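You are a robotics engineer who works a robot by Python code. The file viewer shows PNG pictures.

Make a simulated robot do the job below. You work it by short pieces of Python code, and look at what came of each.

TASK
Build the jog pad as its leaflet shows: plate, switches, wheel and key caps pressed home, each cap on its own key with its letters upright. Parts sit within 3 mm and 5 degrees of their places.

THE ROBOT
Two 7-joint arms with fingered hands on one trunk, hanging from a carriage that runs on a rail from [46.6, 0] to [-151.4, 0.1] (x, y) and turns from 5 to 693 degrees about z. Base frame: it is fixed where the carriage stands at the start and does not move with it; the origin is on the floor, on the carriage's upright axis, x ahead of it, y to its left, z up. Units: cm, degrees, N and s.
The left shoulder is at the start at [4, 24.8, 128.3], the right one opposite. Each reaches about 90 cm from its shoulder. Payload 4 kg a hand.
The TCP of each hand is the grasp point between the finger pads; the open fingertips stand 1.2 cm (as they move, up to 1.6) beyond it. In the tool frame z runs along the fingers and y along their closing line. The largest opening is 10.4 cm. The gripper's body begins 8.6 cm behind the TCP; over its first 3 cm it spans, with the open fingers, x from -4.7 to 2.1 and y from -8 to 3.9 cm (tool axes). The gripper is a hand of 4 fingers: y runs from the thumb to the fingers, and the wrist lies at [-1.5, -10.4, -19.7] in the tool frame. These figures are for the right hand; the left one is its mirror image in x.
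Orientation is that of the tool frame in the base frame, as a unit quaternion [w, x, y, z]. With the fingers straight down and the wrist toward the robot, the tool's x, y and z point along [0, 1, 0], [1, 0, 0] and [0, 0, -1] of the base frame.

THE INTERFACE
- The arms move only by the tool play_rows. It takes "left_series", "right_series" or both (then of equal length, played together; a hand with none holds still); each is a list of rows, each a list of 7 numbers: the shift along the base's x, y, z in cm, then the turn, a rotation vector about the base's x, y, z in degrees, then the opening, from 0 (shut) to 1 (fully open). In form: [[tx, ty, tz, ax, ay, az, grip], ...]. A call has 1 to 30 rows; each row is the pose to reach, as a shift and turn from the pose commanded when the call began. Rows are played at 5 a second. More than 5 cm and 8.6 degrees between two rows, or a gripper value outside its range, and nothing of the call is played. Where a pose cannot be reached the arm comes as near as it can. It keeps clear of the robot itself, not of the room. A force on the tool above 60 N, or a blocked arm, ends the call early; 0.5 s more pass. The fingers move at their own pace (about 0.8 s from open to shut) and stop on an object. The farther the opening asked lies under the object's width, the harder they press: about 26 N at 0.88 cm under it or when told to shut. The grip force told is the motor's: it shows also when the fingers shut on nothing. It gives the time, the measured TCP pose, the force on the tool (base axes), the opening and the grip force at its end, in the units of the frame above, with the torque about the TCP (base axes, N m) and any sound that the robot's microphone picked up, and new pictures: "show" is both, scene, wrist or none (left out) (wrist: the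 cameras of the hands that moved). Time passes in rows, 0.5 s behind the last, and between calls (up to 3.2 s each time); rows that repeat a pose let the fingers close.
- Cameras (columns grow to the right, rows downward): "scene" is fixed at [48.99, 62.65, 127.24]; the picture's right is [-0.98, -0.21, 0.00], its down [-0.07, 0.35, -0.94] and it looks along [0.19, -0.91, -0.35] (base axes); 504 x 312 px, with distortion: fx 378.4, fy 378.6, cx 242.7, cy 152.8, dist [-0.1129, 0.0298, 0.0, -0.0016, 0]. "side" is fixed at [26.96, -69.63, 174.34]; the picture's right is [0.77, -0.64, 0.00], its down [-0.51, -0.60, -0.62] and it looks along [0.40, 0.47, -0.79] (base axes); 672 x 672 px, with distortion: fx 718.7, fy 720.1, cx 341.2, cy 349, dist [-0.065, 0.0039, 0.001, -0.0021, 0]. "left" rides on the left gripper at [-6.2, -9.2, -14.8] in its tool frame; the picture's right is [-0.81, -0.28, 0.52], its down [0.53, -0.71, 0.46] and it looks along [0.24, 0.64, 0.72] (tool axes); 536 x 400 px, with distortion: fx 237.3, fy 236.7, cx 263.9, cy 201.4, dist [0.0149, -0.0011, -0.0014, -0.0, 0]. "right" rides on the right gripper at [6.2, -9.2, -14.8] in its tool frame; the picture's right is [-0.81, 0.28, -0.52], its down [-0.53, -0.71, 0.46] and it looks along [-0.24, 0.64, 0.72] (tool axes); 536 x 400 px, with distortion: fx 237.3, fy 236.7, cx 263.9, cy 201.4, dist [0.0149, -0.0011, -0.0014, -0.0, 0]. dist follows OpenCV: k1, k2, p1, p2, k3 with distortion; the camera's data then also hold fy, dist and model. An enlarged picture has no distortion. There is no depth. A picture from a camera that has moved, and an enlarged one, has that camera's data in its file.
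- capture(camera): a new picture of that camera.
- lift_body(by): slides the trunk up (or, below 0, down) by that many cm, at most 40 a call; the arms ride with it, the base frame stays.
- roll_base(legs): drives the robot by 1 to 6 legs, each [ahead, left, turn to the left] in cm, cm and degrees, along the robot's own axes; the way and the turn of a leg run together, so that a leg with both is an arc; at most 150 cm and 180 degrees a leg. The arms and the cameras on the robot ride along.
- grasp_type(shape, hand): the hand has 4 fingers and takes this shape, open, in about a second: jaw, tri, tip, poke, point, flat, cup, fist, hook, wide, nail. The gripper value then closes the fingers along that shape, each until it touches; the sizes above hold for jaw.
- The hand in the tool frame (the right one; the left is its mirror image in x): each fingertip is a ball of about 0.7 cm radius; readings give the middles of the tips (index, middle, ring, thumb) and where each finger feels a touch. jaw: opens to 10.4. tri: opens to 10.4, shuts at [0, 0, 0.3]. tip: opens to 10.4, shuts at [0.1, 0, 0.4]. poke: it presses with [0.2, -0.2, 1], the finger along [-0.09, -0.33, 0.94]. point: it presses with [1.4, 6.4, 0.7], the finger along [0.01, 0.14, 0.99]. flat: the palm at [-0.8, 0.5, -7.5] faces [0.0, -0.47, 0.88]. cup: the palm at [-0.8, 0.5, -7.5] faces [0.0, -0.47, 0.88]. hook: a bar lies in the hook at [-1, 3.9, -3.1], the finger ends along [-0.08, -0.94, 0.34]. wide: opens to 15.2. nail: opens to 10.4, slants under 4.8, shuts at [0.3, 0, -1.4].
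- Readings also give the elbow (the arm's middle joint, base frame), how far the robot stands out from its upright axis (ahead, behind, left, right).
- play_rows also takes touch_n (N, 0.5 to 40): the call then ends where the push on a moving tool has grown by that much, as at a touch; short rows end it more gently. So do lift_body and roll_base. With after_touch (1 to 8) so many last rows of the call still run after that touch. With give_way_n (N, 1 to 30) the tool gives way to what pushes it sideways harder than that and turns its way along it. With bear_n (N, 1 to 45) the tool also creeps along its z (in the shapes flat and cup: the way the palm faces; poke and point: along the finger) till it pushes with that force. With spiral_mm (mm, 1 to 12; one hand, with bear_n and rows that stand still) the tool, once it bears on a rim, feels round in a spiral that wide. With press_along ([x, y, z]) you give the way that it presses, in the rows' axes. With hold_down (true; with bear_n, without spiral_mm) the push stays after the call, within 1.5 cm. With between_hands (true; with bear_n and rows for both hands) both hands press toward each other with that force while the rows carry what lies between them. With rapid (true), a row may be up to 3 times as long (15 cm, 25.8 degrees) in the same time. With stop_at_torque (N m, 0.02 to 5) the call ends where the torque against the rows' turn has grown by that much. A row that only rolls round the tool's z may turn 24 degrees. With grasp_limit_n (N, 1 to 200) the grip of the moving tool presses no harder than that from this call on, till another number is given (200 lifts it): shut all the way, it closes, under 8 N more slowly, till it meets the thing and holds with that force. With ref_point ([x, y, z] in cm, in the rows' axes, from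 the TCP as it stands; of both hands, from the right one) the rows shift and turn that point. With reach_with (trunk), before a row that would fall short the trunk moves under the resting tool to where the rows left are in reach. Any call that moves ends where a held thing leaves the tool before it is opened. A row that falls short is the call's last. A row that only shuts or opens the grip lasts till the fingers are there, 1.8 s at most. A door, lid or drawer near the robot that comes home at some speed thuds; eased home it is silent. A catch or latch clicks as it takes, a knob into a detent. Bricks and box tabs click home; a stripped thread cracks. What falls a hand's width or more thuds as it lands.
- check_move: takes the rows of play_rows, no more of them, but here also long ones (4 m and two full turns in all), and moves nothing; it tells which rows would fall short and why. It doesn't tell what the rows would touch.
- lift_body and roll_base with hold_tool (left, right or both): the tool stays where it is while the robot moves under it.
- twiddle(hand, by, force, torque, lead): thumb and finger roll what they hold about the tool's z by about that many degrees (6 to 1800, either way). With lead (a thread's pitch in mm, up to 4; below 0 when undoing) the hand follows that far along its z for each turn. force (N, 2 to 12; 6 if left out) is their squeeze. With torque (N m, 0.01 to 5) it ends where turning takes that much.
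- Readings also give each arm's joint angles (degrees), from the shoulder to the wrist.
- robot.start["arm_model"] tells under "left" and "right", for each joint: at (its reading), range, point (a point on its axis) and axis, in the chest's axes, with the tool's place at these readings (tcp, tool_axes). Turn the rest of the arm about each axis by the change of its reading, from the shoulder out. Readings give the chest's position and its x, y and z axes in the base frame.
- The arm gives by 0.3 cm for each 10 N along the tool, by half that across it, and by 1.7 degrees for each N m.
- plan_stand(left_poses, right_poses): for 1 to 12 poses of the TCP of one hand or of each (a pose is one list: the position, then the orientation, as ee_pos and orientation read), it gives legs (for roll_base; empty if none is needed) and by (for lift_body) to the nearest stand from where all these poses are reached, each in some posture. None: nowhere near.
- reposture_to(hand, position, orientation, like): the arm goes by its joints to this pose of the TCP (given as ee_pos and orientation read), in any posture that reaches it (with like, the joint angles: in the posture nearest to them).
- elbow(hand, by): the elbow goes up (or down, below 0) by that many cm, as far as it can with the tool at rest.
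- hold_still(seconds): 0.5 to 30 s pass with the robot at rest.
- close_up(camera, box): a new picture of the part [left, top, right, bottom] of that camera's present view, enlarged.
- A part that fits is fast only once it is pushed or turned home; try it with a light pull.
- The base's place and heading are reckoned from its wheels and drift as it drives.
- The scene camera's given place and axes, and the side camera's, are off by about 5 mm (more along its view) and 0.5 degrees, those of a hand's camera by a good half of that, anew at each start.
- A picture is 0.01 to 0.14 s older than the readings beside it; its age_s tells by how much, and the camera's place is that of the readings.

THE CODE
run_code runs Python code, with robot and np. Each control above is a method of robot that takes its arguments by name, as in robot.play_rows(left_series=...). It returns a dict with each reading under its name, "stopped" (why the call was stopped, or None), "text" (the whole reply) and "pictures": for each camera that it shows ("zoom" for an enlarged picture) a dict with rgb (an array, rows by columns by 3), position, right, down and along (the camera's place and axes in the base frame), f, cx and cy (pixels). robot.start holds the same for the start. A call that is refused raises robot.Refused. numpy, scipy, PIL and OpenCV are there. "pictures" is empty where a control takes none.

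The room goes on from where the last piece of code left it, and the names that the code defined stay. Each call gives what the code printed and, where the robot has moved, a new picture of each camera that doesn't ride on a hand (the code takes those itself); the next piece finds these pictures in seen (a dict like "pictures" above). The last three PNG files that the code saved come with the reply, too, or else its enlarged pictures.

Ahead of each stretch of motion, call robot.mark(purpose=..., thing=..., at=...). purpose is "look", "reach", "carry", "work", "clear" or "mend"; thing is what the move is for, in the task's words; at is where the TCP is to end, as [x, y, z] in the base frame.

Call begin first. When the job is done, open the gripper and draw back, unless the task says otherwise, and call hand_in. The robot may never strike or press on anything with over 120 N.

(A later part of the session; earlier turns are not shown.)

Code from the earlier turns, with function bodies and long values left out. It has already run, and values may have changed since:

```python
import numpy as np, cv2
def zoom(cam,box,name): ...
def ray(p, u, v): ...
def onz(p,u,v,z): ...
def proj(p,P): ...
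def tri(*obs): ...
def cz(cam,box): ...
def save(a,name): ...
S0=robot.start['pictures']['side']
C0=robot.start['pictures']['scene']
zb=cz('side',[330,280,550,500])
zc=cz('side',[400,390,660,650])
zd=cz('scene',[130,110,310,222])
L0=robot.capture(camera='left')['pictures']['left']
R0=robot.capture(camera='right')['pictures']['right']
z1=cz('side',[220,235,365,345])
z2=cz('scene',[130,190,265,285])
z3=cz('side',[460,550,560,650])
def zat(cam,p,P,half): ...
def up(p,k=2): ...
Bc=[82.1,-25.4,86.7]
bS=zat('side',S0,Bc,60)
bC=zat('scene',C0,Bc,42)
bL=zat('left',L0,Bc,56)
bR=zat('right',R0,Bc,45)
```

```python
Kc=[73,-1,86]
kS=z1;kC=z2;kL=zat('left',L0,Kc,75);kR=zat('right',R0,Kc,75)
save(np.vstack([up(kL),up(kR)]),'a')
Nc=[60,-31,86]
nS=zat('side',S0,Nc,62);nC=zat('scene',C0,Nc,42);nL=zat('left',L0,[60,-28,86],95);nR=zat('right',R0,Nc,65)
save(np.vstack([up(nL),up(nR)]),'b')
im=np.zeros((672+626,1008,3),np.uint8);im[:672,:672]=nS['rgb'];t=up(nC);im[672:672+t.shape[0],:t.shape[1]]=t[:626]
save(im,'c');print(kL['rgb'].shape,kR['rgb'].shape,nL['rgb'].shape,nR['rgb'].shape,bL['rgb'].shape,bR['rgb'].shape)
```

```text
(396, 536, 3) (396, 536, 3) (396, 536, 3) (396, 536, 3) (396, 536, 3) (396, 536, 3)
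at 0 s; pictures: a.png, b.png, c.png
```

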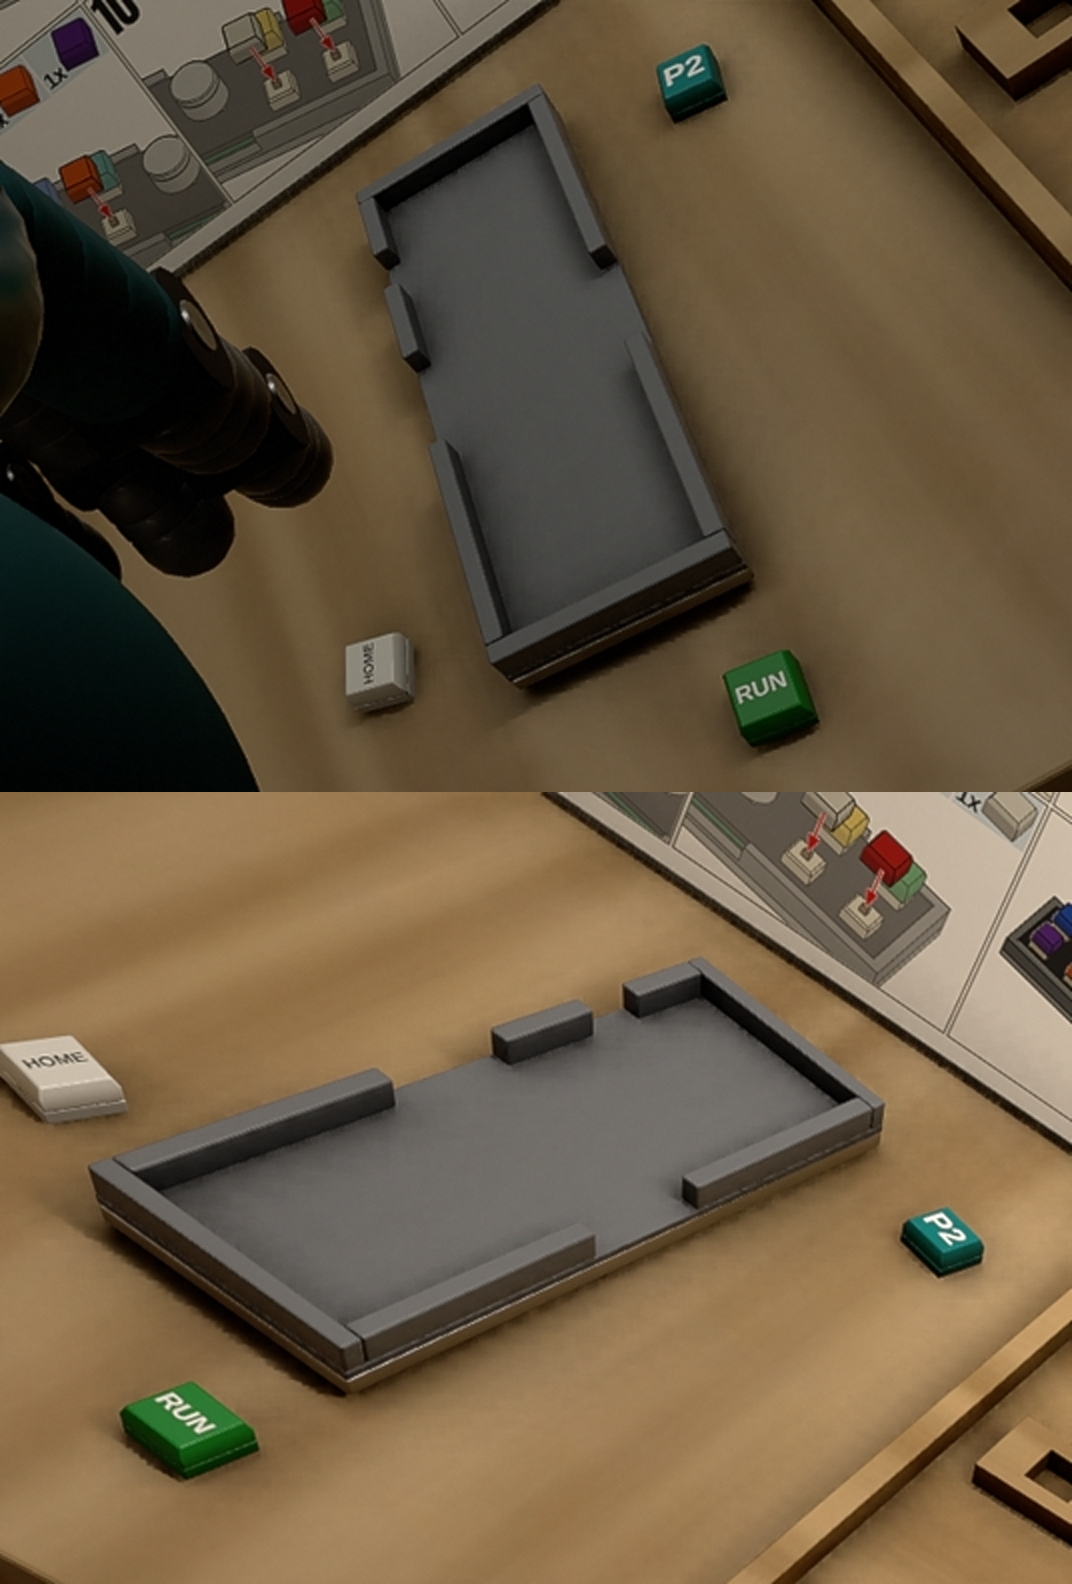

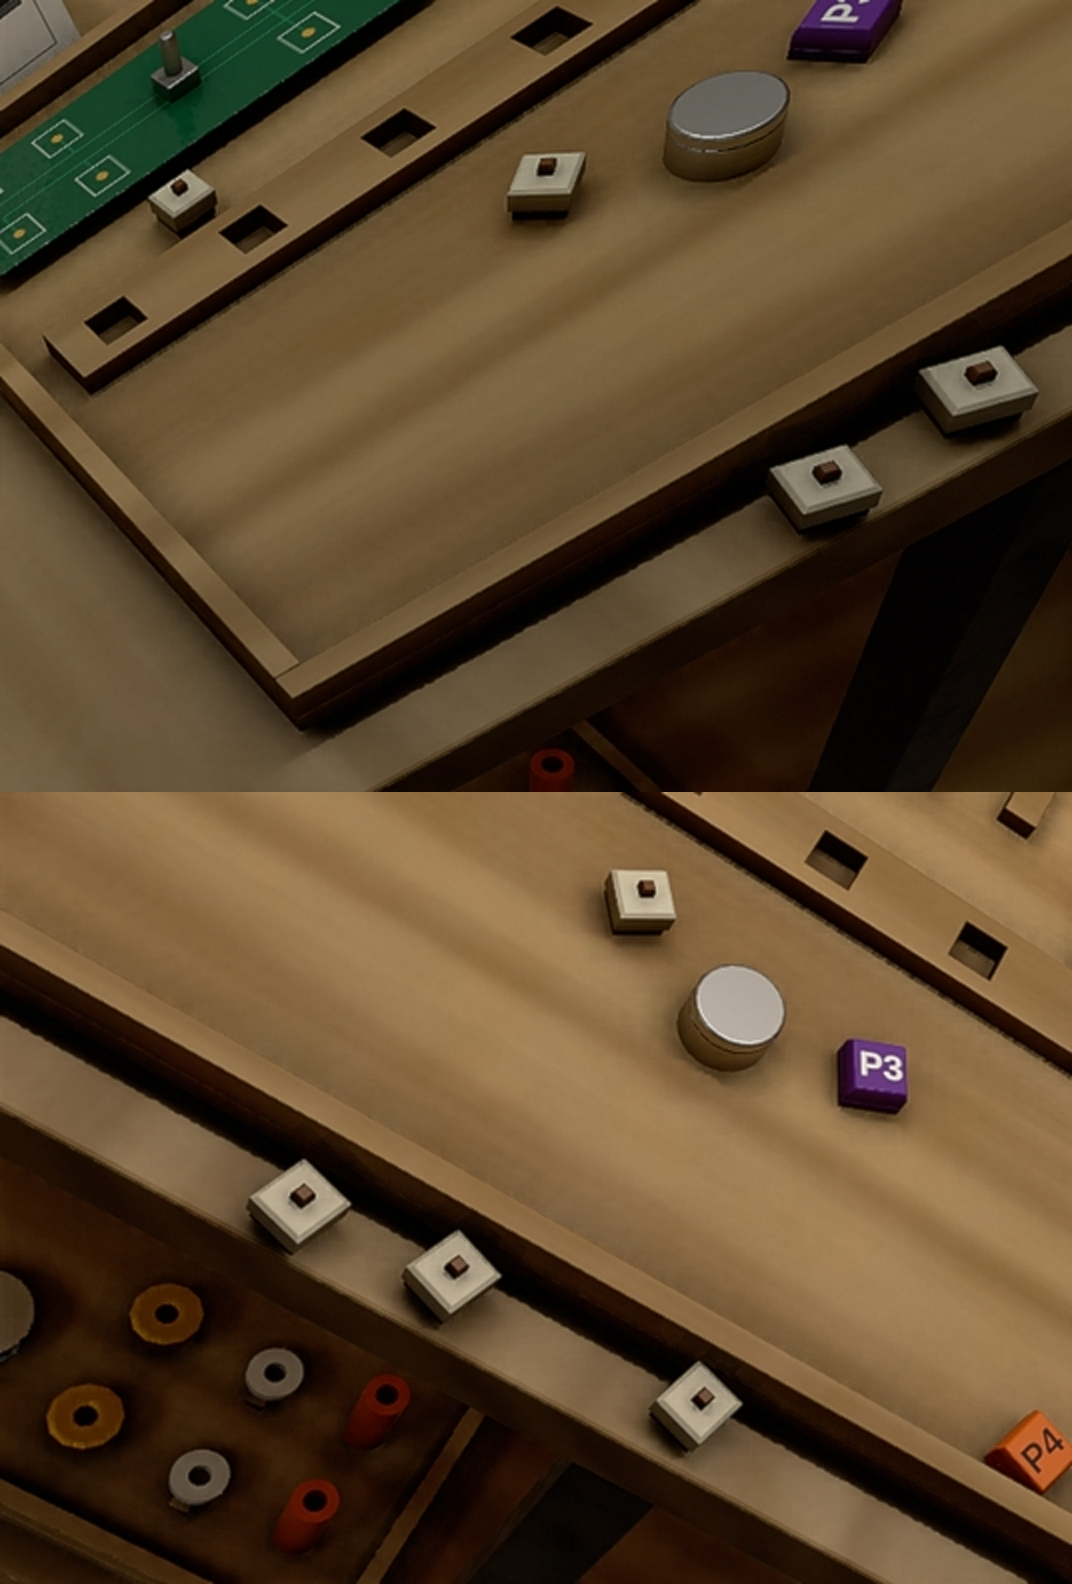

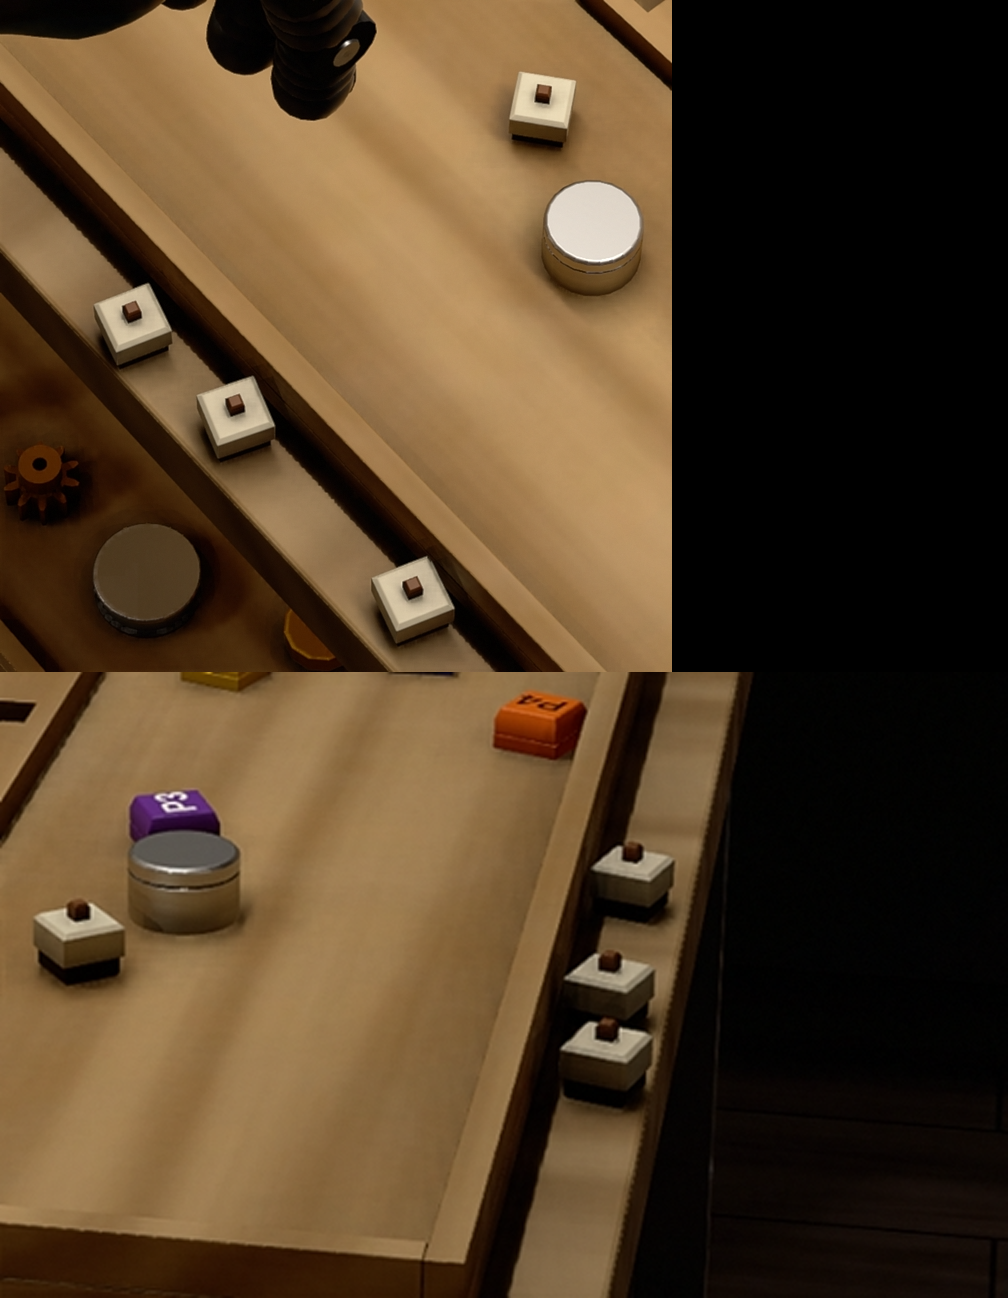

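```python
from scipy.spatial.transform import Rotation as Rot
from scipy.optimize import least_squares
def d2(u,v,off=0): return ((u-0.5)/2,(v-off-0.5)/2)
def gold(p,u,v,r=9):
    a=p['rgb'].astype(float);u0=int(round(u));v0=int(round(v))
    w=a[v0-r:v0+r+1,u0-r:u0+r+1];s=w[...,0]-w[...,2]
    s=np.clip(s-0.5*(s.max()+np.median(s)),0,None)
    yy,xx=np.mgrid[-r:r+1,-r:r+1]
    return u0+(s*xx).sum()/s.sum(),v0+(s*yy).sum()/s.sum()
OBS=[] # (name, cam, pic, u, v, sigma px)
gS=[(187,167),(269,237),(474,408),(566,485),(104,222),(187,294),(391,469),(483,548)]
gL=[(216,561),(351,465),(686,227),(838,120),(287,627),(429,528),(782,283),(940,172)]
gR=[(259,929),(399,1025),(714,1240),(843,1327),(180,1006),(327,1103),(655,1323),(789,1412)]
gC=[(309,434),(366,370),None,(534,181),(454,446),(507,381),(619,243),(661,190)]
for i in range(8):
    OBS.append((f'g{i}','side',bS,*gold(bS,*gS[i],12),0.5))
    OBS.append((f'g{i}','left',bL,*gold(bL,*d2(*gL[i])),0.5))
    OBS.append((f'g{i}','right',bR,*gold(bR,*d2(*gR[i],792)),0.5))
    if gC[i]: OBS.append((f'g{i}','scene',bC,*gold(bC,*d2(*gC[i]),7),0.5))
def add(n,S=None,C=None,L=None,R=None,pics=None,s=1.2):
    pS,pC,pL,pR=pics
    if S: OBS.append((n,'side',pS,*S,s))
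    if C: OBS.append((n,'scene',pC,*d2(*C),s))
    if L: OBS.append((n,'left',pL,*d2(*L),s))
    if R: OBS.append((n,'right',pR,*d2(*R,792),s))
P=(bS,bC,bL,bR)
add('bc0',(181,115),(223,462),(131,579),(222,857),P)
add('bc1',(642,498),(502,155),(869,52),(921,1335),P)
add('bc2',(492,611),(732,171),(1063,143),(827,1488),P)
add('bc3',(33,214),(491,483),(252,700),(76,993),P)
add('shaft',(337,297),(490,207),(540,286),(562,1104),P)
add('swA',(126,364),(669,343),(562,542),(301,1203),P)
add('swF',None,(367,128),None,(1035,1279),P)
P=(kS,kC,kL,kR)
add('k0',(51,347),(686,288),(487,655),(89,1167),P,1.6)
add('k1',(506,135),(113,186),(358,195),(700,958),P,1.6)
add('k2',(613,244),(232,87),(540,85),(885,1104),P,1.6)
add('k3',(149,474),(761,171),(733,541),(345,1350),P,1.6)
P=(nS,nC,nL,nR)
add('swB',(543,92),(78,904-672),(547,163),(647,886),P)
add('swC',(131,309),(607,1023-672),(827,468),(303,1193),P)
add('swD',(235,403),(610,956-672),(981,370),(457,1265),P)
add('swE',(413,586),(633,847-672),None,(704,1397),P)
add('wheel',(594,222),(184,850-672),(729,105),(741,1004),P)
cams=['side','scene','left','right']
def corr(p,c):
    q=dict(p);R=Rot.from_rotvec(np.radians(c[3:6])).as_matrix()
    q['position']=np.array(p['position'])+c[:3]
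    for k in('right','down','along'): q[k]=R@np.array(p[k])
    return q
names=sorted({o[0] for o in OBS})
X0=np.array([tri(*[(o[2],o[3],o[4]) for o in OBS if o[0]==n])[0] for n in names])
def res(x):
    C=x[:24].reshape(4,6);X=x[24:].reshape(-1,3);r=[]
    for n,c,p,u,v,s in OBS:
        r+=list((proj(corr(p,C[cams.index(c)]),X[names.index(n)])[0]-[u,v])/s)
    for i,(a,b) in enumerate([(.45,.35),(.45,.35),(.2,.2),(.2,.2)]):
        r+=list(C[i,:3]/a)+list(C[i,3:]/b)
    g=X[[names.index(f'g{i}') for i in range(8)],2];r+=list((g-g.mean())/0.01)
    g=X[[names.index(f'k{i}') for i in range(4)],2];r+=list((g-g.mean())/0.02)
    g=X[[names.index(n) for n in('swC','swD','swE','swF')],2];r+=list((g-g.mean())/0.02)
    g=X[[names.index(n) for n in('swA','swB')],2];r+=list((g-g.mean())/0.02)
    return np.array(r)
sol=least_squares(res,np.r_[np.zeros(24),X0.ravel()])
CC=sol.x[:24].reshape(4,6);X=sol.x[24:].reshape(-1,3)
np.set_printoptions(precision=2,suppress=True,linewidth=150)
print(CC);print('rms',np.sqrt(np.mean(sol.fun**2)),np.abs(sol.fun).max())
PT=dict(zip(names,X))
for n in names: print(n,PT[n])
```

```text
[[ 0.46  0.46 -0.02  0.1   0.1  -0.16]
 [ 0.02  0.11 -0.24 -0.35 -0.17 -0.56]
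 [-0.2   0.17  0.19 -0.16 -0.11  0.05]
 [ 0.1  -0.28 -0.14 -0.07 -0.08  0.04]]
rms 0.3974225718503664 1.6044538250319518
bc0 [ 84.41 -16.55  87.49]
bc1 [ 84.51 -34.54  87.46]
bc2 [ 78.74 -34.54  87.5 ]
bc3 [ 78.62 -16.59  87.53]
g0 [ 83.15 -18.12  87.53]
g1 [ 83.16 -21.53  87.53]
g2 [ 83.19 -29.54  87.53]
g3 [ 83.2  -32.95  87.53]
g4 [ 79.96 -18.13  87.53]
g5 [ 79.97 -21.53  87.53]
g6 [ 79.99 -29.55  87.53]
g7 [ 80.   -32.95  87.53]
k0 [64.64  3.27 87.75]
k1 [83.72  1.14 87.75]
k2 [82.97 -5.82 87.75]
k3 [63.83 -3.78 87.75]
shaft [ 81.58 -25.55  89.87]
swA [ 76.6  -22.65  88.2 ]
swB [ 68.59 -29.39  88.19]
swC [ 56.43 -27.09  87.28]
swD [ 56.75 -30.91  87.27]
swE [ 56.86 -37.65  87.27]
swF [ 88.64 -36.18  87.28]
wheel [ 66.91 -33.22  88.14]
at 0 s; pictures: none, as the robot has not moved
```

```python
CAM={c:CC[i].copy() for i,c in enumerate(cams)}
def cS(p): return corr(p,CAM['side'])
def cC(p): return corr(p,CAM['scene'])
def big(p,P,half,k):
    u,v=proj(p,P)[0];u0=int(round(u-half));v0=int(round(v-half))
    M=np.array([[k,0,-u0*k+(k-1)/2],[0,k,-v0*k+(k-1)/2]],float)
    q=dict(p);q['rgb']=cv2.warpAffine(p['rgb'],M,(int(2*half*k),int(2*half*k)),flags=cv2.INTER_CUBIC)
    q['f']=p['f']*k;q['cx']=p['cx']*k+M[0,2];q['cy']=p['cy']*k+M[1,2]
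    if 'fy' in p:q['fy']=p['fy']*k
    return q
def look(cam,P,cm=1.8,size=500,full=None):
    # enlarged, corrected picture round the point P
    base={'side':S0,'scene':C0}.get(cam) if full is None else full
    pc=FIX(cam,base)
    z=FIX(cam,zat(cam,pc,P,max(base['rgb'].shape[1]/12, base['f']*cm*1.1/((np.array(P)-pc['position'])@pc['along'])*base['rgb'].shape[1]/base['rgb'].shape[0])))
    h=z['f']*cm/((np.array(P)-z['position'])@z['along'])
    return big(z,P,h,size/(2*h))
def FIX(cam,p): return corr(p,CAM[cam])
def tile(ims,n):
    ims=[i['rgb'] if isinstance(i,dict) else i for i in ims]
    h=max(i.shape[0] for i in ims);w=max(i.shape[1] for i in ims)
    out=np.zeros((h*((len(ims)+n-1)//n),w*n,3),np.uint8)
    for k,i in enumerate(ims): out[(k//n)*h:(k//n)*h+i.shape[0],(k%n)*w:(k%n)*w+i.shape[1]]=i
    return out
def gam(a,g=0.6): return (255*(a/255.)**g).astype(np.uint8)
sA=[look('side',PT['swA']-[0,0,.7]),look('scene',PT['swA']-[0,0,.7]),look('left',PT['swA']-[0,0,.7],full=L0)]
Ph=tri((cS(z1),62,272),(cC(z2),*d2(555,373)))[0];print(Ph)
sH=[look('side',Ph-[0,0,.5]),look('scene',Ph-[0,0,.5]),look('left',Ph-[0,0,.5],full=L0)]
save(gam(tile(sA+sH,3),.7),'a')
Pp=onz(cS(zc),366,170,88)
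pS=look('side',Pp,11,1000);pC=look('scene',Pp,7,1000)
save(gam(pS['rgb']),'b');save(gam(pC['rgb']),'c')
```

```text
[67.5   6.85 86.79]
at 0 s; pictures: a.png, b.png, c.png
```

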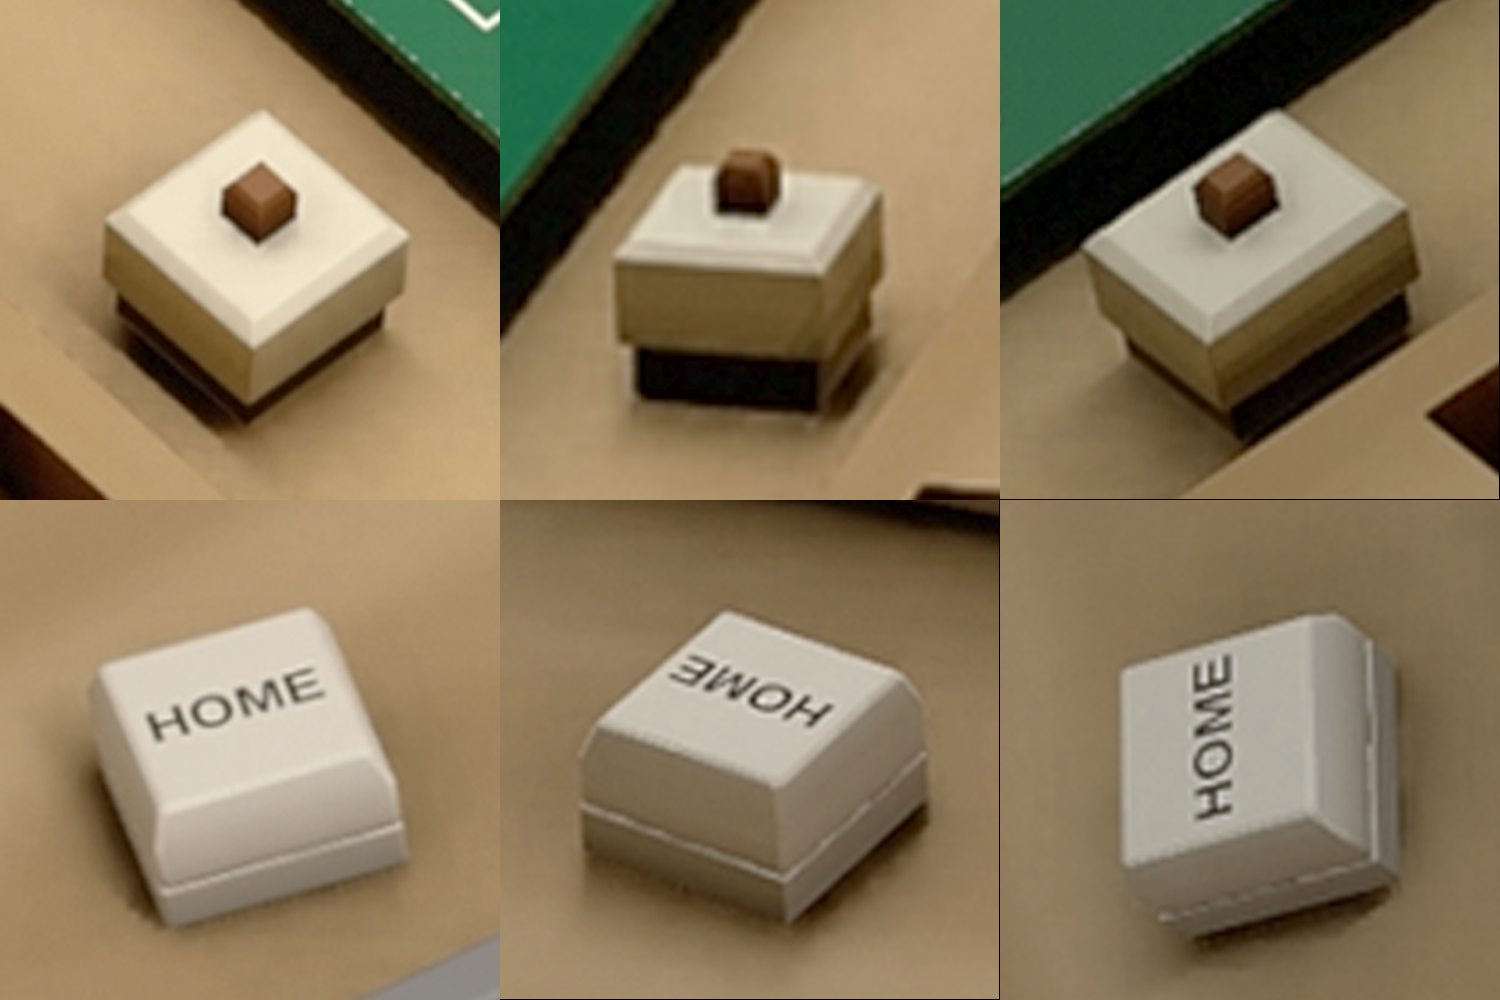

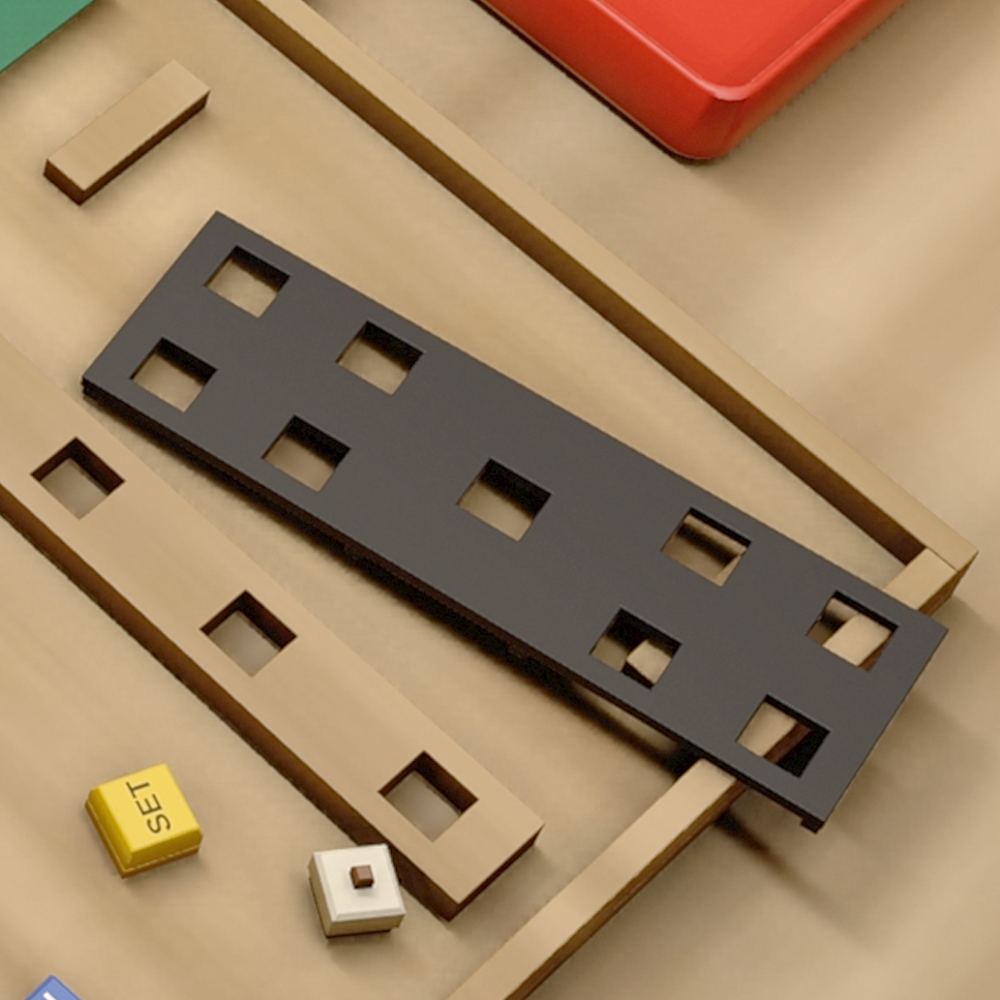

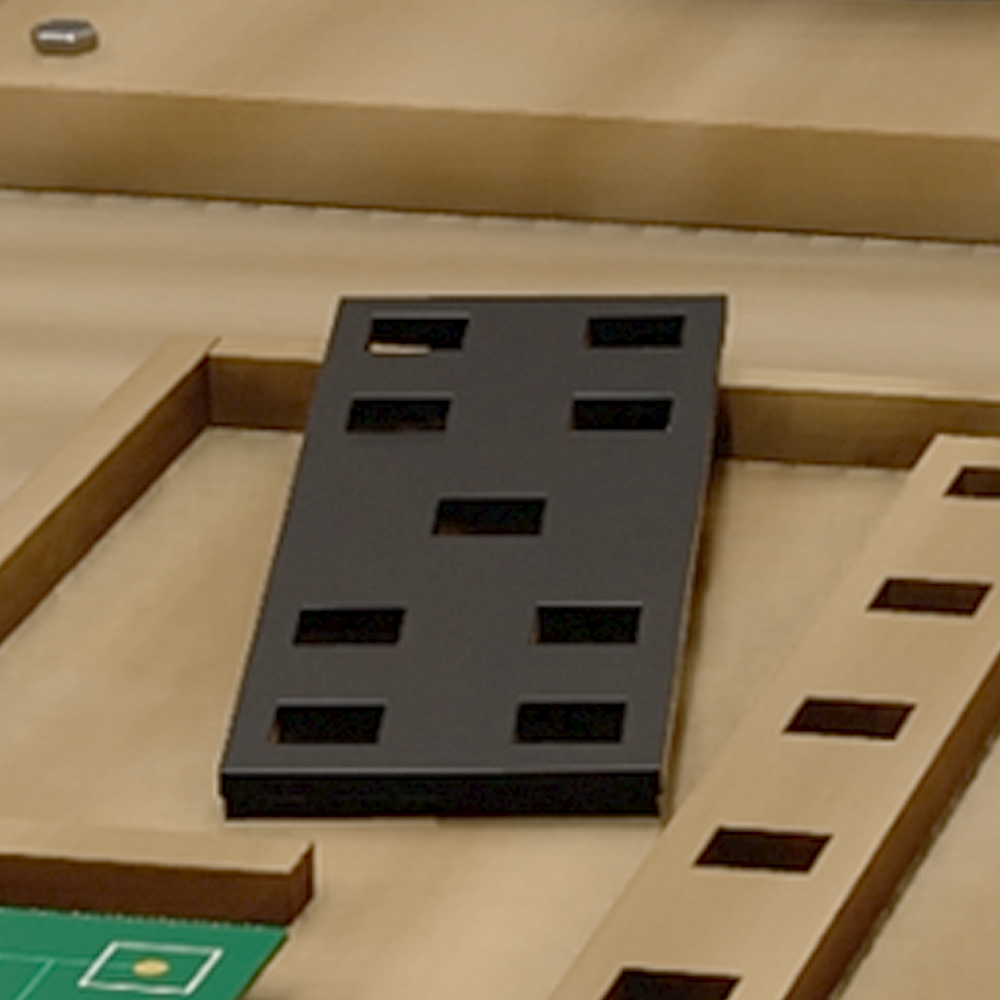

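```python
pl=[tri((pS,217,211),(pC,220,768)),tri((pS,948,628),(pC,341,297)),tri((pS,826,819),(pC,727,296)),tri((pS,82,377),(pC,662,769))]
for p in pl: print(p)
PL=np.array([p[0] for p in pl]);print(PL.mean(0),[np.linalg.norm(PL[i]-PL[(i+1)%4]) for i in range(4)])
print('centre hole',tri((pS,492,459),(pC,432,535)),tri((pS,551,494),(pC,440,497)),tri((pS,518,541),(pC,546,497)),tri((pS,457,503),(pC,542,535)))
print('rim corner',tri((pS,925,547),(pC,208,358)))
# switch
def T3(ps,a,b,c): 
    o=[(p,*q) for p,q in zip(ps,(a,b,c)) if q]
    return tri(*o)
print('sw shoulder',T3(sA,(105,220),(824-500,274),(1212-1000,342)),T3(sA,(251,345),(884-500,193),(1408-1000,208)),T3(sA,(409,237),None,(1279-1000,108)),T3(sA,None,(614-500,262),(1083-1000,245)))
print('sw lower edge',T3(sA,(104,277),(824-500,359),(1226-1000,410)),T3(sA,(250,403),(884-500,277),(1421-1000,277)))
print('sw bottom',T3(sA,(119,322),(818-500,410),(1243-1000,441)))
print('cap bottom',T3(sH,(168,927-500),(930-500,822-500),(1195-1000,939-500)),T3(sH,(409,862-500),None,(1402-1000,882-500)),T3(sH,None,(790-500,923-500),None) if 0 else '')
print('cap seam',T3(sH,(163,893-500),(928-500,757-500),None),T3(sH,(403,825-500),None,(1373-1000,858-500)))
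print('cap top',T3(sH,(100,665-500),(778-500,788-500),(1124-1000,868-500)),T3(sH,(311,606-500),(598-500,729-500),(1121-1000,668-500)),T3(sH,(370,750-500),(727-500,610-500),(1313-1000,618-500)),T3(sH,(160,810-500),(898-500,667-500),(1305-1000,808-500)))
# case
print('case bottom',tri((cS(kS),152,507),(cC(kC),*d2(761,229))),tri((cS(kS),52,383),(cC(kC),*d2(686,338))))
print('notch front top/bottom',tri((cS(kS),343,379),(cC(kC),*d2(535,137))),tri((cS(kS),343,398),(corr(kR,CAM['right']),*d2(595,1258,792))))
print('notch2',tri((cS(kS),424,329),(cC(kC),*d2(433,126))),tri((cS(kS),424,348),(cC(kC),*d2(433,149))))
# tray
print('tray corner top',tri((cS(bS),192,20),(cC(bC),*d2(57,489))),'inner floor',tri((cS(bS),189,73),(corr(bL,CAM['left']),*d2(66,603))))
```

```text
(array([ 81.37, -40.48,  87.31]), [0.01, 0.01])
(array([ 84.77, -58.14,  88.21]), [0.05, 0.05])
(array([ 79.11, -59.22,  88.24]), [0.07, 0.07])
(array([ 75.68, -41.54,  87.32]), [0.01, 0.01])
[ 80.23 -49.85  87.77] [np.float64(18.010922585506837), np.float64(5.761192980830674), np.float64(18.038716966589753), np.float64(5.782056841092348)]
centre hole (array([ 80.84, -49.  ,  87.73]), [0.02, 0.02]) (array([ 81.11, -50.43,  87.8 ]), [0.02, 0.02]) (array([ 79.64, -50.72,  87.8 ]), [0.02, 0.02]) (array([ 79.34, -49.23,  87.77]), [0.05, 0.05])
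rim corner (array([ 86.38, -56.54,  87.65]), [0.05, 0.05])
sw shoulder (array([ 75.83, -21.89,  87.76]), [0.02, 0.01, 0.02]) (array([ 75.85, -23.4 ,  87.75]), [0.03, 0.03, 0.01]) (array([ 77.4 , -23.41,  87.78]), [0.0, 0.0]) (array([ 77.39, -21.86,  87.73]), [0.02, 0.02])
sw lower edge (array([ 75.86, -21.9 ,  87.08]), [0.01, 0.0, 0.01]) (array([ 75.88, -23.42,  87.07]), [0.02, 0.02, 0.0])
sw bottom (array([ 75.94, -22.01,  86.62]), [0.01, 0.01, 0.0])
cap bottom (array([66.34,  7.1 , 85.85]), [0.7, 0.26, 0.76]) (array([68.7 ,  7.51, 83.06]), [0.52, 0.52]) 
cap seam (array([66.34,  6.33, 86.04]), [0.0, 0.0]) (array([68.72,  7.51, 83.46]), [0.5, 0.5])
cap top (array([66.95,  7.89, 86.73]), [0.02, 0.04, 0.05]) (array([68.46,  7.4 , 86.71]), [0.02, 0.01, 0.02]) (array([67.93,  5.9 , 86.76]), [0.02, 0.03, 0.05]) (array([66.48,  6.41, 86.8 ]), [0.04, 0.05, 0.04])
case bottom (array([63.83, -3.55, 85.77]), [0.06, 0.06]) (array([64.51,  3.3 , 85.99]), [0.05, 0.05])
notch front top/bottom (array([71.61, -4.55, 87.7 ]), [0.0, 0.0]) (array([71.54, -4.57, 86.76]), [0.01, 0.01])
notch2 (array([75.19, -4.57, 87.74]), [0.04, 0.04]) (array([75.19, -4.59, 86.83]), [0.02, 0.02])
tray corner top (array([ 87.03, -14.19,  87.74]), [0.02, 0.02]) inner floor (array([ 85.97, -15.26,  86.94]), [0.12, 0.12])
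at 0 s; pictures: none, as the robot has not moved
```

```python
AM=robot.start['arm_model']
def fk(hand,q,chest=(0.07,0,128.3),all_=False):
    m=AM[hand];R=np.eye(3);t=np.zeros(3);pts=[];ax=[]
    for i in range(7):
        a=np.array(m['axis'][i]);a=a/np.linalg.norm(a);p=np.array(m['point'][i])
        pts.append(R@p+t);ax.append(R@a)
        Ri=Rot.from_rotvec(a*np.radians(q[i]-m['at'][i])).as_matrix()
        t=R@(p-Ri@p)+t;R=R@Ri
    P=R@np.array(m['tcp'])+t+chest;Rt=R@np.array(m['tool_axes']).T
    if all_: return P,Rt,np.array(pts)+chest,np.array(ax)
    return P,Rt
Rd=np.array([[0,1,0],[1,0,0],[0,0,-1.]]).T
def Rz(a): return Rot.from_euler('z',a,degrees=True).as_matrix()
def RY(psi): return Rz(psi)@Rd
def ik(hand,P,R,q0,chest,marg=4,it=120):
    rg=np.array(AM[hand]['range']);q=np.array(q0,float);lo=rg[:,0]+marg;hi=rg[:,1]-marg;q=np.clip(q,lo,hi)
    for k in range(it):
        p,r,pts,ax=fk(hand,q,chest,True)
        e=np.r_[P-p,20*Rot.from_matrix(R@r.T).as_rotvec()]
        if np.linalg.norm(e)<0.02:break
        J=np.vstack([np.cross(ax,p-pts).T,20*ax.T]);fr=np.ones(7)
        for _ in range(3):
            Jf=J*fr;dq=np.degrees(Jf.T@np.linalg.solve(Jf@Jf.T+2*np.eye(6),e))
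            bad=((q<=lo+1e-6)&(dq<0))|((q>=hi-1e-6)&(dq>0))
            if not bad.any():break
            fr[bad]=0
        q=np.clip(q+dq*min(1,12/np.abs(dq).max()),lo,hi)
    return q,np.linalg.norm(e)
qR=np.array(robot.start['right_joint angles']);qL=np.array(robot.start['left_joint angles'])
def yawrange(hand,P,chest,q0,psi0):
    q,e=ik(hand,np.array(P),RY(psi0),q0,chest,it=200)
    if e>0.1: return None
    out=[]
    for s in(-1,1):
        qq=q.copy();a=psi0
        while abs(a)<260:
            q2,e=ik(hand,np.array(P),RY(a+s*10),qq,chest,it=50)
            if e>0.1:break
            qq=q2;a+=s*10
        out.append(a)
    return out
import time;t=time.time()
for b,h in[(20,0),(28,0),(28,-10),(28,10),(35,0),(35,10)]:
    ch=np.array([b,0,128.3+h])
    print(b,h,[yawrange('right',P,ch,qR,20) for P in([66,0,89],[81,-3,89],[64,-54,87.5],[88.6,-36,87],[57,-30,87],[61,-60,87],[60,12,87])])
print(time.time()-t)
def ortho(p,x0,x1,y0,y1,z,s=20):
    xs=np.arange(x1,x0,-1/s);ys=np.arange(y1,y0,-1/s)
    Y,Xx=np.meshgrid(ys,xs);uv=proj(p,np.stack([Xx.ravel(),Y.ravel(),np.full(Xx.size,z)],1)).astype(np.float32)
    return cv2.remap(p['rgb'],uv[:,0].reshape(Xx.shape),uv[:,1].reshape(Xx.shape),cv2.INTER_CUBIC)
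zw=cS(cz('side',[150,230,650,672]))
o=ortho(zw,52,94,-68,18,87.3,18)
for x in range(55,94,5): cv2.line(o,(0,int((94-x)*18)),(20,int((94-x)*18)),(255,255,255));cv2.putText(o,str(x),(22,int((94-x)*18)+4),0,.45,(255,255,255))
for y in range(-65,18,5): cv2.line(o,(int((18-y)*18),0),(int((18-y)*18),15),(255,255,255));cv2.putText(o,str(y),(int((18-y)*18)-12,30),0,.45,(255,255,255))
save(o,'a')
```

```text
20 0 [None, None, [-150, 160], None, [-100, 230], [-170, 150], None]
28 0 [None, None, [-30, 170], None, None, [-40, 160], None]
28 -10 [None, None, [-20, 180], [-50, 40], None, [-30, 160], None]
28 10 [None, None, [20, 20], None, [-130, 260], [-30, 260], None]
35 0 [None, None, [-30, 180], [-10, 20], None, [-50, 160], None]
35 10 [None, None, [-30, 260], None, [-90, 260], [-40, 260], None]
6.2850563526153564
at 0 s; pictures: a.png
```

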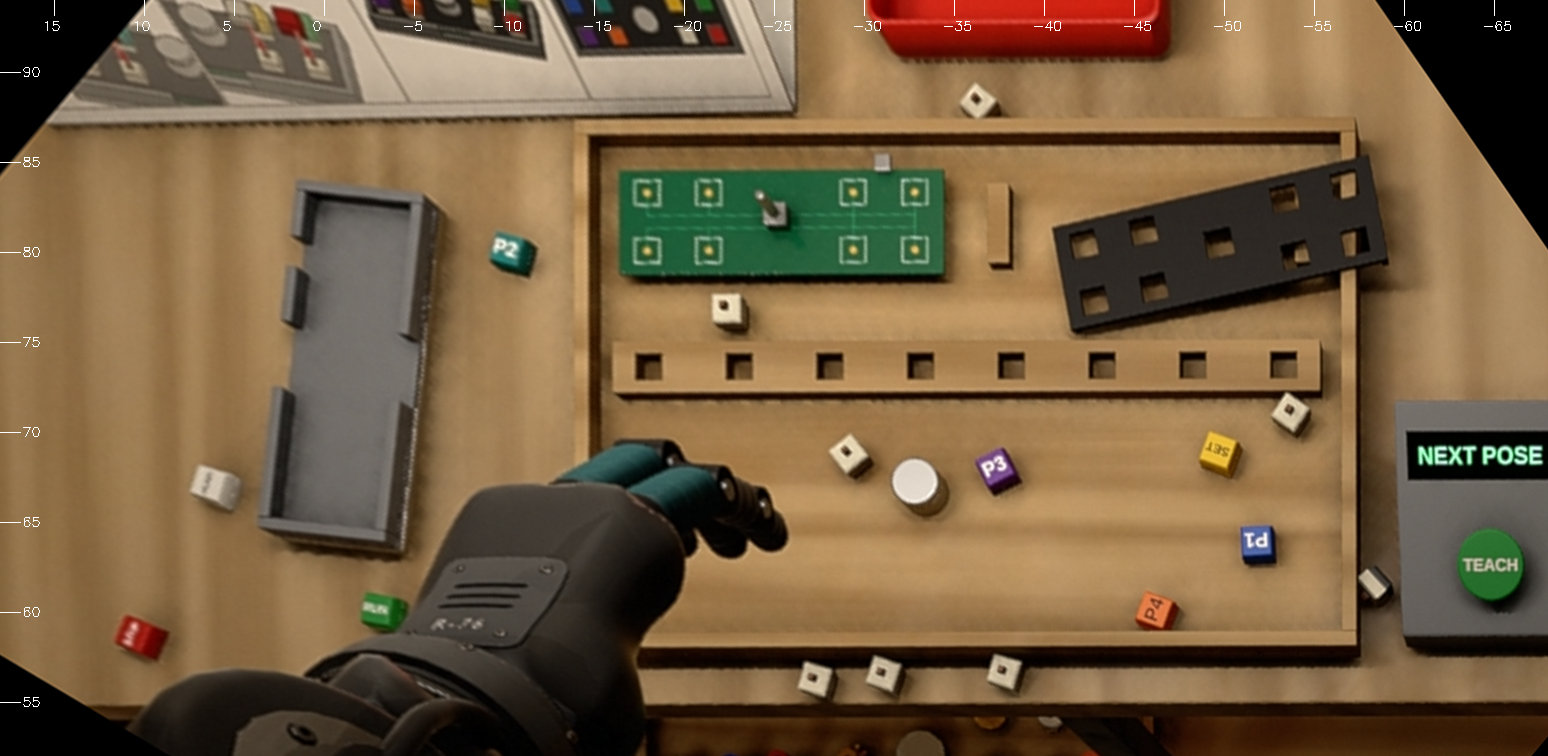

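```python
def rodr(a,th):
    K=np.array([[0,-a[2],a[1]],[a[2],0,-a[0]],[-a[1],a[0],0]])
    return np.eye(3)+np.sin(th)[:,None,None]*K+(1-np.cos(th))[:,None,None]*(K@K)
def fkb(hand,Q):
    m=AM[hand];n=len(Q);R=np.tile(np.eye(3),(n,1,1));t=np.zeros((n,3));pts=[];ax=[]
    for i in range(7):
        a=np.array(m['axis'][i]);a=a/np.linalg.norm(a);p=np.array(m['point'][i])
        pts.append(R@p+t);ax.append(R@a)
        Ri=rodr(a,np.radians(Q[:,i]-m['at'][i]))
        t=np.einsum('nij,nj->ni',R,p-Ri@p)+t;R=R@Ri
    return R@np.array(m['tcp'])+t,R@np.array(m['tool_axes']).T,np.stack(pts,1),np.stack(ax,1)
rng=np.random.default_rng(0)
def ikall(hand,P,R,chest,n=60,marg=3,Q=None):
    rg=np.array(AM[hand]['range']);lo=rg[:,0]+marg;hi=rg[:,1]-marg
    if Q is None: Q=rng.uniform(lo,hi,(n,7))
    n=len(Q)
    P=np.array(P)-chest
    for k in range(70):
        p,r,pts,ax=fkb(hand,Q)
        e=np.c_[P-p,20*Rot.from_matrix(R@r.transpose(0,2,1)).as_rotvec()]
        J=np.concatenate([np.cross(ax,p[:,None]-pts),20*ax],2).transpose(0,2,1);fr=np.ones((n,7))
        for _ in range(2):
            Jf=J*fr[:,None];dq=np.degrees(np.einsum('nij,ni->nj',Jf,np.linalg.solve(Jf@Jf.transpose(0,2,1)+1*np.eye(6),e[...,None])[...,0]))
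            fr[((Q<=lo+1e-6)&(dq<0))|((Q>=hi-1e-6)&(dq>0))]=0
        Q=np.clip(Q+dq*np.minimum(1,20/(np.abs(dq).max(1)+1e-9))[:,None],lo,hi)
    ok=np.linalg.norm(e,axis=1)<0.1
    return Q[ok],pts[ok,3]+chest
np.set_printoptions(precision=1)
def show(hand,P,psi,ch):
    Q,E=ikall(hand,P,RY(psi),np.array(ch))
    rg=np.array(AM[hand]['range'])
    if not len(Q): print(P,psi,'none');return
    mg=np.minimum(Q-rg[:,0],rg[:,1]-Q).min(1)
    for sgn in(-1,1):
        m=np.sign(Q[:,5])==sgn
        if m.any():
            i=np.argmax(np.where(m,mg,-1));print(P,psi,'n',m.sum(),'marg %.0f'%mg[i],np.round(Q[i]),'elbow',np.round(E[i]),'ez %.0f..%.0f'%(E[m,2].min(),E[m,2].max()))
for ch in([25,0,128.3],[25,0,140]):
  print(ch)
  for P,psi in[([66,0,89],-6),([66,0,89],84),([81,-3,89],-6),([81,-3,89],84),([81.6,-25.5,88],0),([64,-52,87.5],90),([64,-52,87.5],0),([88.6,-36,87],35),([57,-30,87],70)]:
    show('right',P,psi,ch)
```

```text
[25, 0, 128.3]
[66, 0, 89] -6 n 18 marg 28 [  82.   19. -116.  116.   35.  -84.  118.] elbow [ 60. -33. 123.] ez 98..139
[66, 0, 89] -6 n 10 marg 23 [  90.   14. -123.  116. -141.   79.  -55.] elbow [ 61. -30. 127.] ez 96..140
[66, 0, 89] 84 n 12 marg 36 [ 66.  38. -94. 108.  75. -43. -16.] elbow [ 54. -43. 117.] ez 97..133
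[66, 0, 89] 84 n 7 marg 31 [  16.   16.  -36.  108. -132.   83.  141.] elbow [ 40. -32.  99.] ez 98..136
[81, -3, 89] -6 n 13 marg 43 [  77.   23. -104.   94.   37.  -70.   94.] elbow [ 59. -35. 120.] ez 99..133
[81, -3, 89] -6 n 12 marg 26 [  90.   17. -121.   94. -135.   62.  -75.] elbow [ 61. -32. 127.] ez 99..134
[81, -3, 89] 84 n 8 marg 50 [ 58.  27. -72.  76.  88. -58. -47.] elbow [ 55. -37. 113.] ez 102..124
[81, -3, 89] 84 n 11 marg 42 [  77.   28. -102.   76.  -67.   42.  130.] elbow [ 58. -37. 121.] ez 102..132
[81.6, -25.5, 88] 0 n 17 marg 41 [ 64.  57. -90. 103.  35. -52.  66.] elbow [ 47. -50. 119.] ez 97..131
[81.6, -25.5, 88] 0 n 13 marg 21 [  91.   52. -124.  103. -143.   43.  -97.] elbow [ 51. -49. 127.] ez 115..132
[64, -52, 87.5] 90 n 20 marg 40 [  25.   80.  -49.   78.  124.  -74. -109.] elbow [ 34. -56. 122.] ez 105..136
[64, -52, 87.5] 90 n 24 marg 46 [ 66.  82. -97.  78. -46.  69.  67.] elbow [ 36. -57. 125.] ez 104..136
[64, -52, 87.5] 0 n 28 marg 33 [ 53. 100. -93. 111.  49. -17.  41.] elbow [ 27. -57. 130.] ez 96..140
[64, -52, 87.5] 0 n 24 marg 30 [  40.  100.  -82.  111. -134.   16. -134.] elbow [ 28. -57. 131.] ez 96..139
[88.6, -36, 87] 35 n 17 marg 67 [ 51.  52. -63.  69.  88. -44. -30.] elbow [ 47. -49. 115.] ez 103..128
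[88.6, -36, 87] 35 n 11 marg 29 [  81.   53. -111.   69.  -60.   28.  143.] elbow [ 50. -49. 124.] ez 109..129
[57, -30, 87] 70 n 17 marg 20 [ 55.  91. -95. 124. 101. -29. -57.] elbow [ 31. -57. 127.] ez 96..140
[57, -30, 87] 70 n 24 marg 20 [  86.   91. -126.  124.  -79.   30.  124.] elbow [ 31. -57. 126.] ez 106..142
[25, 0, 140]
[66, 0, 89] -6 n 17 marg 34 [  61.   18. -113.  101.   17.  -79.  113.] elbow [ 56. -32. 124.] ez 107..136
[66, 0, 89] -6 n 10 marg 11 [ -14.  -12.  -29.  101.  142.   63. -144.] elbow [ 24. -16. 109.] ez 108..137
[66, 0, 89] 84 n 16 marg 50 [ 37.  31. -73.  94.  65. -47. -33.] elbow [ 47. -39. 117.] ez 108..137
[66, 0, 89] 84 n 7 marg 33 [  14.   17.  -41.   94. -131.   66.  132.] elbow [ 39. -33. 110.] ez 108..137
[81, -3, 89] -6 n 16 marg 42 [ 53.  19. -90.  79.  18. -65.  86.] elbow [ 54. -32. 121.] ez 110..133
[81, -3, 89] -6 n 10 marg 20 [  77.   11. -125.   79. -144.   54.  -70.] elbow [ 60. -29. 131.] ez 109..136
[81, -3, 89] 84 n 13 marg 42 [ 52.  19. -76.  58.  92. -49. -62.] elbow [ 54. -33. 121.] ez 113..130
[81, -3, 89] 84 n 10 marg 43 [ 62.  20. -96.  58. -68.  40. 116.] elbow [ 57. -33. 125.] ez 113..133
[81.6, -25.5, 88] 0 n 20 marg 57 [ 42.  47. -75.  87.  23. -45.  63.] elbow [ 46. -47. 122.] ez 109..137
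[81.6, -25.5, 88] 0 n 6 marg 8 [  70.   46. -114.   87. -156.   37.  -92.] elbow [ 52. -46. 130.] ez 116..136
[64, -52, 87.5] 90 n 7 marg 37 [  14.   59.  -29.   59.  106.  -78. -116.] elbow [ 36. -52. 123.] ez 114..133
[64, -52, 87.5] 90 n 17 marg 50 [ 44.  68. -83.  59. -45.  65.  56.] elbow [ 40. -54. 130.] ez 114..132
[64, -52, 87.5] 0 n 26 marg 48 [ 28.  85. -81.  96.   2. -11.  87.] elbow [ 32. -57. 135.] ez 108..137
[64, -52, 87.5] 0 n 18 marg 25 [ -30.   74.  -12.   96. -138.   16. -147.] elbow [ 27. -56. 130.] ez 108..137
[88.6, -36, 87] 35 n 25 marg 46 [ 43.  38. -56.  48.  91. -39. -49.] elbow [ 49. -43. 121.] ez 115..132
[88.6, -36, 87] 35 n 18 marg 46 [ 58.  41. -91.  48. -57.  28. 125.] elbow [ 51. -44. 126.] ez 119..132
[57, -30, 87] 70 n 13 marg 36 [-24.  49.  -7. 108.  77. -54. -68.] elbow [ 23. -49. 119.] ez 108..136
[57, -30, 87] 70 n 22 marg 36 [ 37.  77. -89. 108. -74.  20. 111.] elbow [ 35. -56. 132.] ez 108..136
at 0 s; pictures: none, as the robot has not moved
```

```python
np.set_printoptions(precision=2)
ZT=85.72;ZF=86.63
def swmodel():
    V=[];E=[]
    def ring(h,z):
        i=len(V);V.extend([(h,h,z),(-h,h,z),(-h,-h,z),(h,-h,z)]);E.extend([(i+k,i+(k+1)%4) for k in range(4)]);return i
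    def join(a,b):E.extend([(a+k,b+k) for k in range(4)])
    a=ring(.68,0);b=ring(.68,.45);join(a,b);c=ring(.775,.45);d=ring(.775,1.13);join(c,d);e=ring(.66,1.22);f=ring(.2,1.22);g=ring(.2,1.56);join(f,g)
    return np.array(V),E
def capmodel():
    V=[];E=[]
    def ring(hx,hy,z):
        i=len(V);V.extend([(hx,hy,z),(-hx,hy,z),(-hx,-hy,z),(hx,-hy,z)]);E.extend([(i+k,i+(k+1)%4) for k in range(4)]);return i
    def join(a,b):E.extend([(a+k,b+k) for k in range(4)])
    a=ring(.9,.9,0);b=ring(.9,.9,.35);join(a,b);c=ring(.9,.9,.72);join(b,c);d=ring(.78,.78,1.03);join(c,d)
    return np.array(V),E
SW=swmodel();CAP=capmodel()
def draw(p,model,R,t,col=(0,255,255),img=None):
    im=gam(p['rgb'],.7).copy() if img is None else img
    V,E=model;uv=proj(p,V@R.T+t)
    for a,b in E: cv2.line(im,tuple(int(round(x*16)) for x in uv[a]),tuple(int(round(x*16)) for x in uv[b]),col,1,cv2.LINE_AA,4)
    return im
g=cS(z3)
print('tray corner top',onz(g,97,353,87.68),'wall outer top',onz(g,125,325,87.68),onz(g,470,0,87.68),'bottom',onz(g,82,386,ZT))
print('box front-left bottom',onz(g,205,478,ZT))
print('sw top face',onz(g,232,233,ZT+1.55),onz(g,275,233,ZT+1.55),onz(g,275,315,ZT+1.55),onz(g,231,309,ZT+1.55))
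bC2=look('scene',[65,-61,88],9,800);bS2=look('side',[65,-63,88],11,800)
save(gam(tile([bC2,bS2],2)),'a')
g2=look('side',[61.5,-58.5,86.5],3.5,800);gF=look('side',[88.6,-36.2,86.5],3.5,800)
save(gam(tile([g2,gF],2)),'b')
```

```text
tray corner top [ 58.08 -57.44  87.68] wall outer top [ 58.86 -57.42  87.68] [ 68.58 -57.41  87.68] bottom [ 58.11 -57.41  85.72]
box front-left bottom [ 58.62 -60.06  85.72]
sw top face [ 61.82 -57.47  87.27] [ 62.44 -57.99  87.27] [ 61.28 -59.04  87.27] [ 60.74 -58.43  87.27]
at 0 s; pictures: a.png, b.png
```

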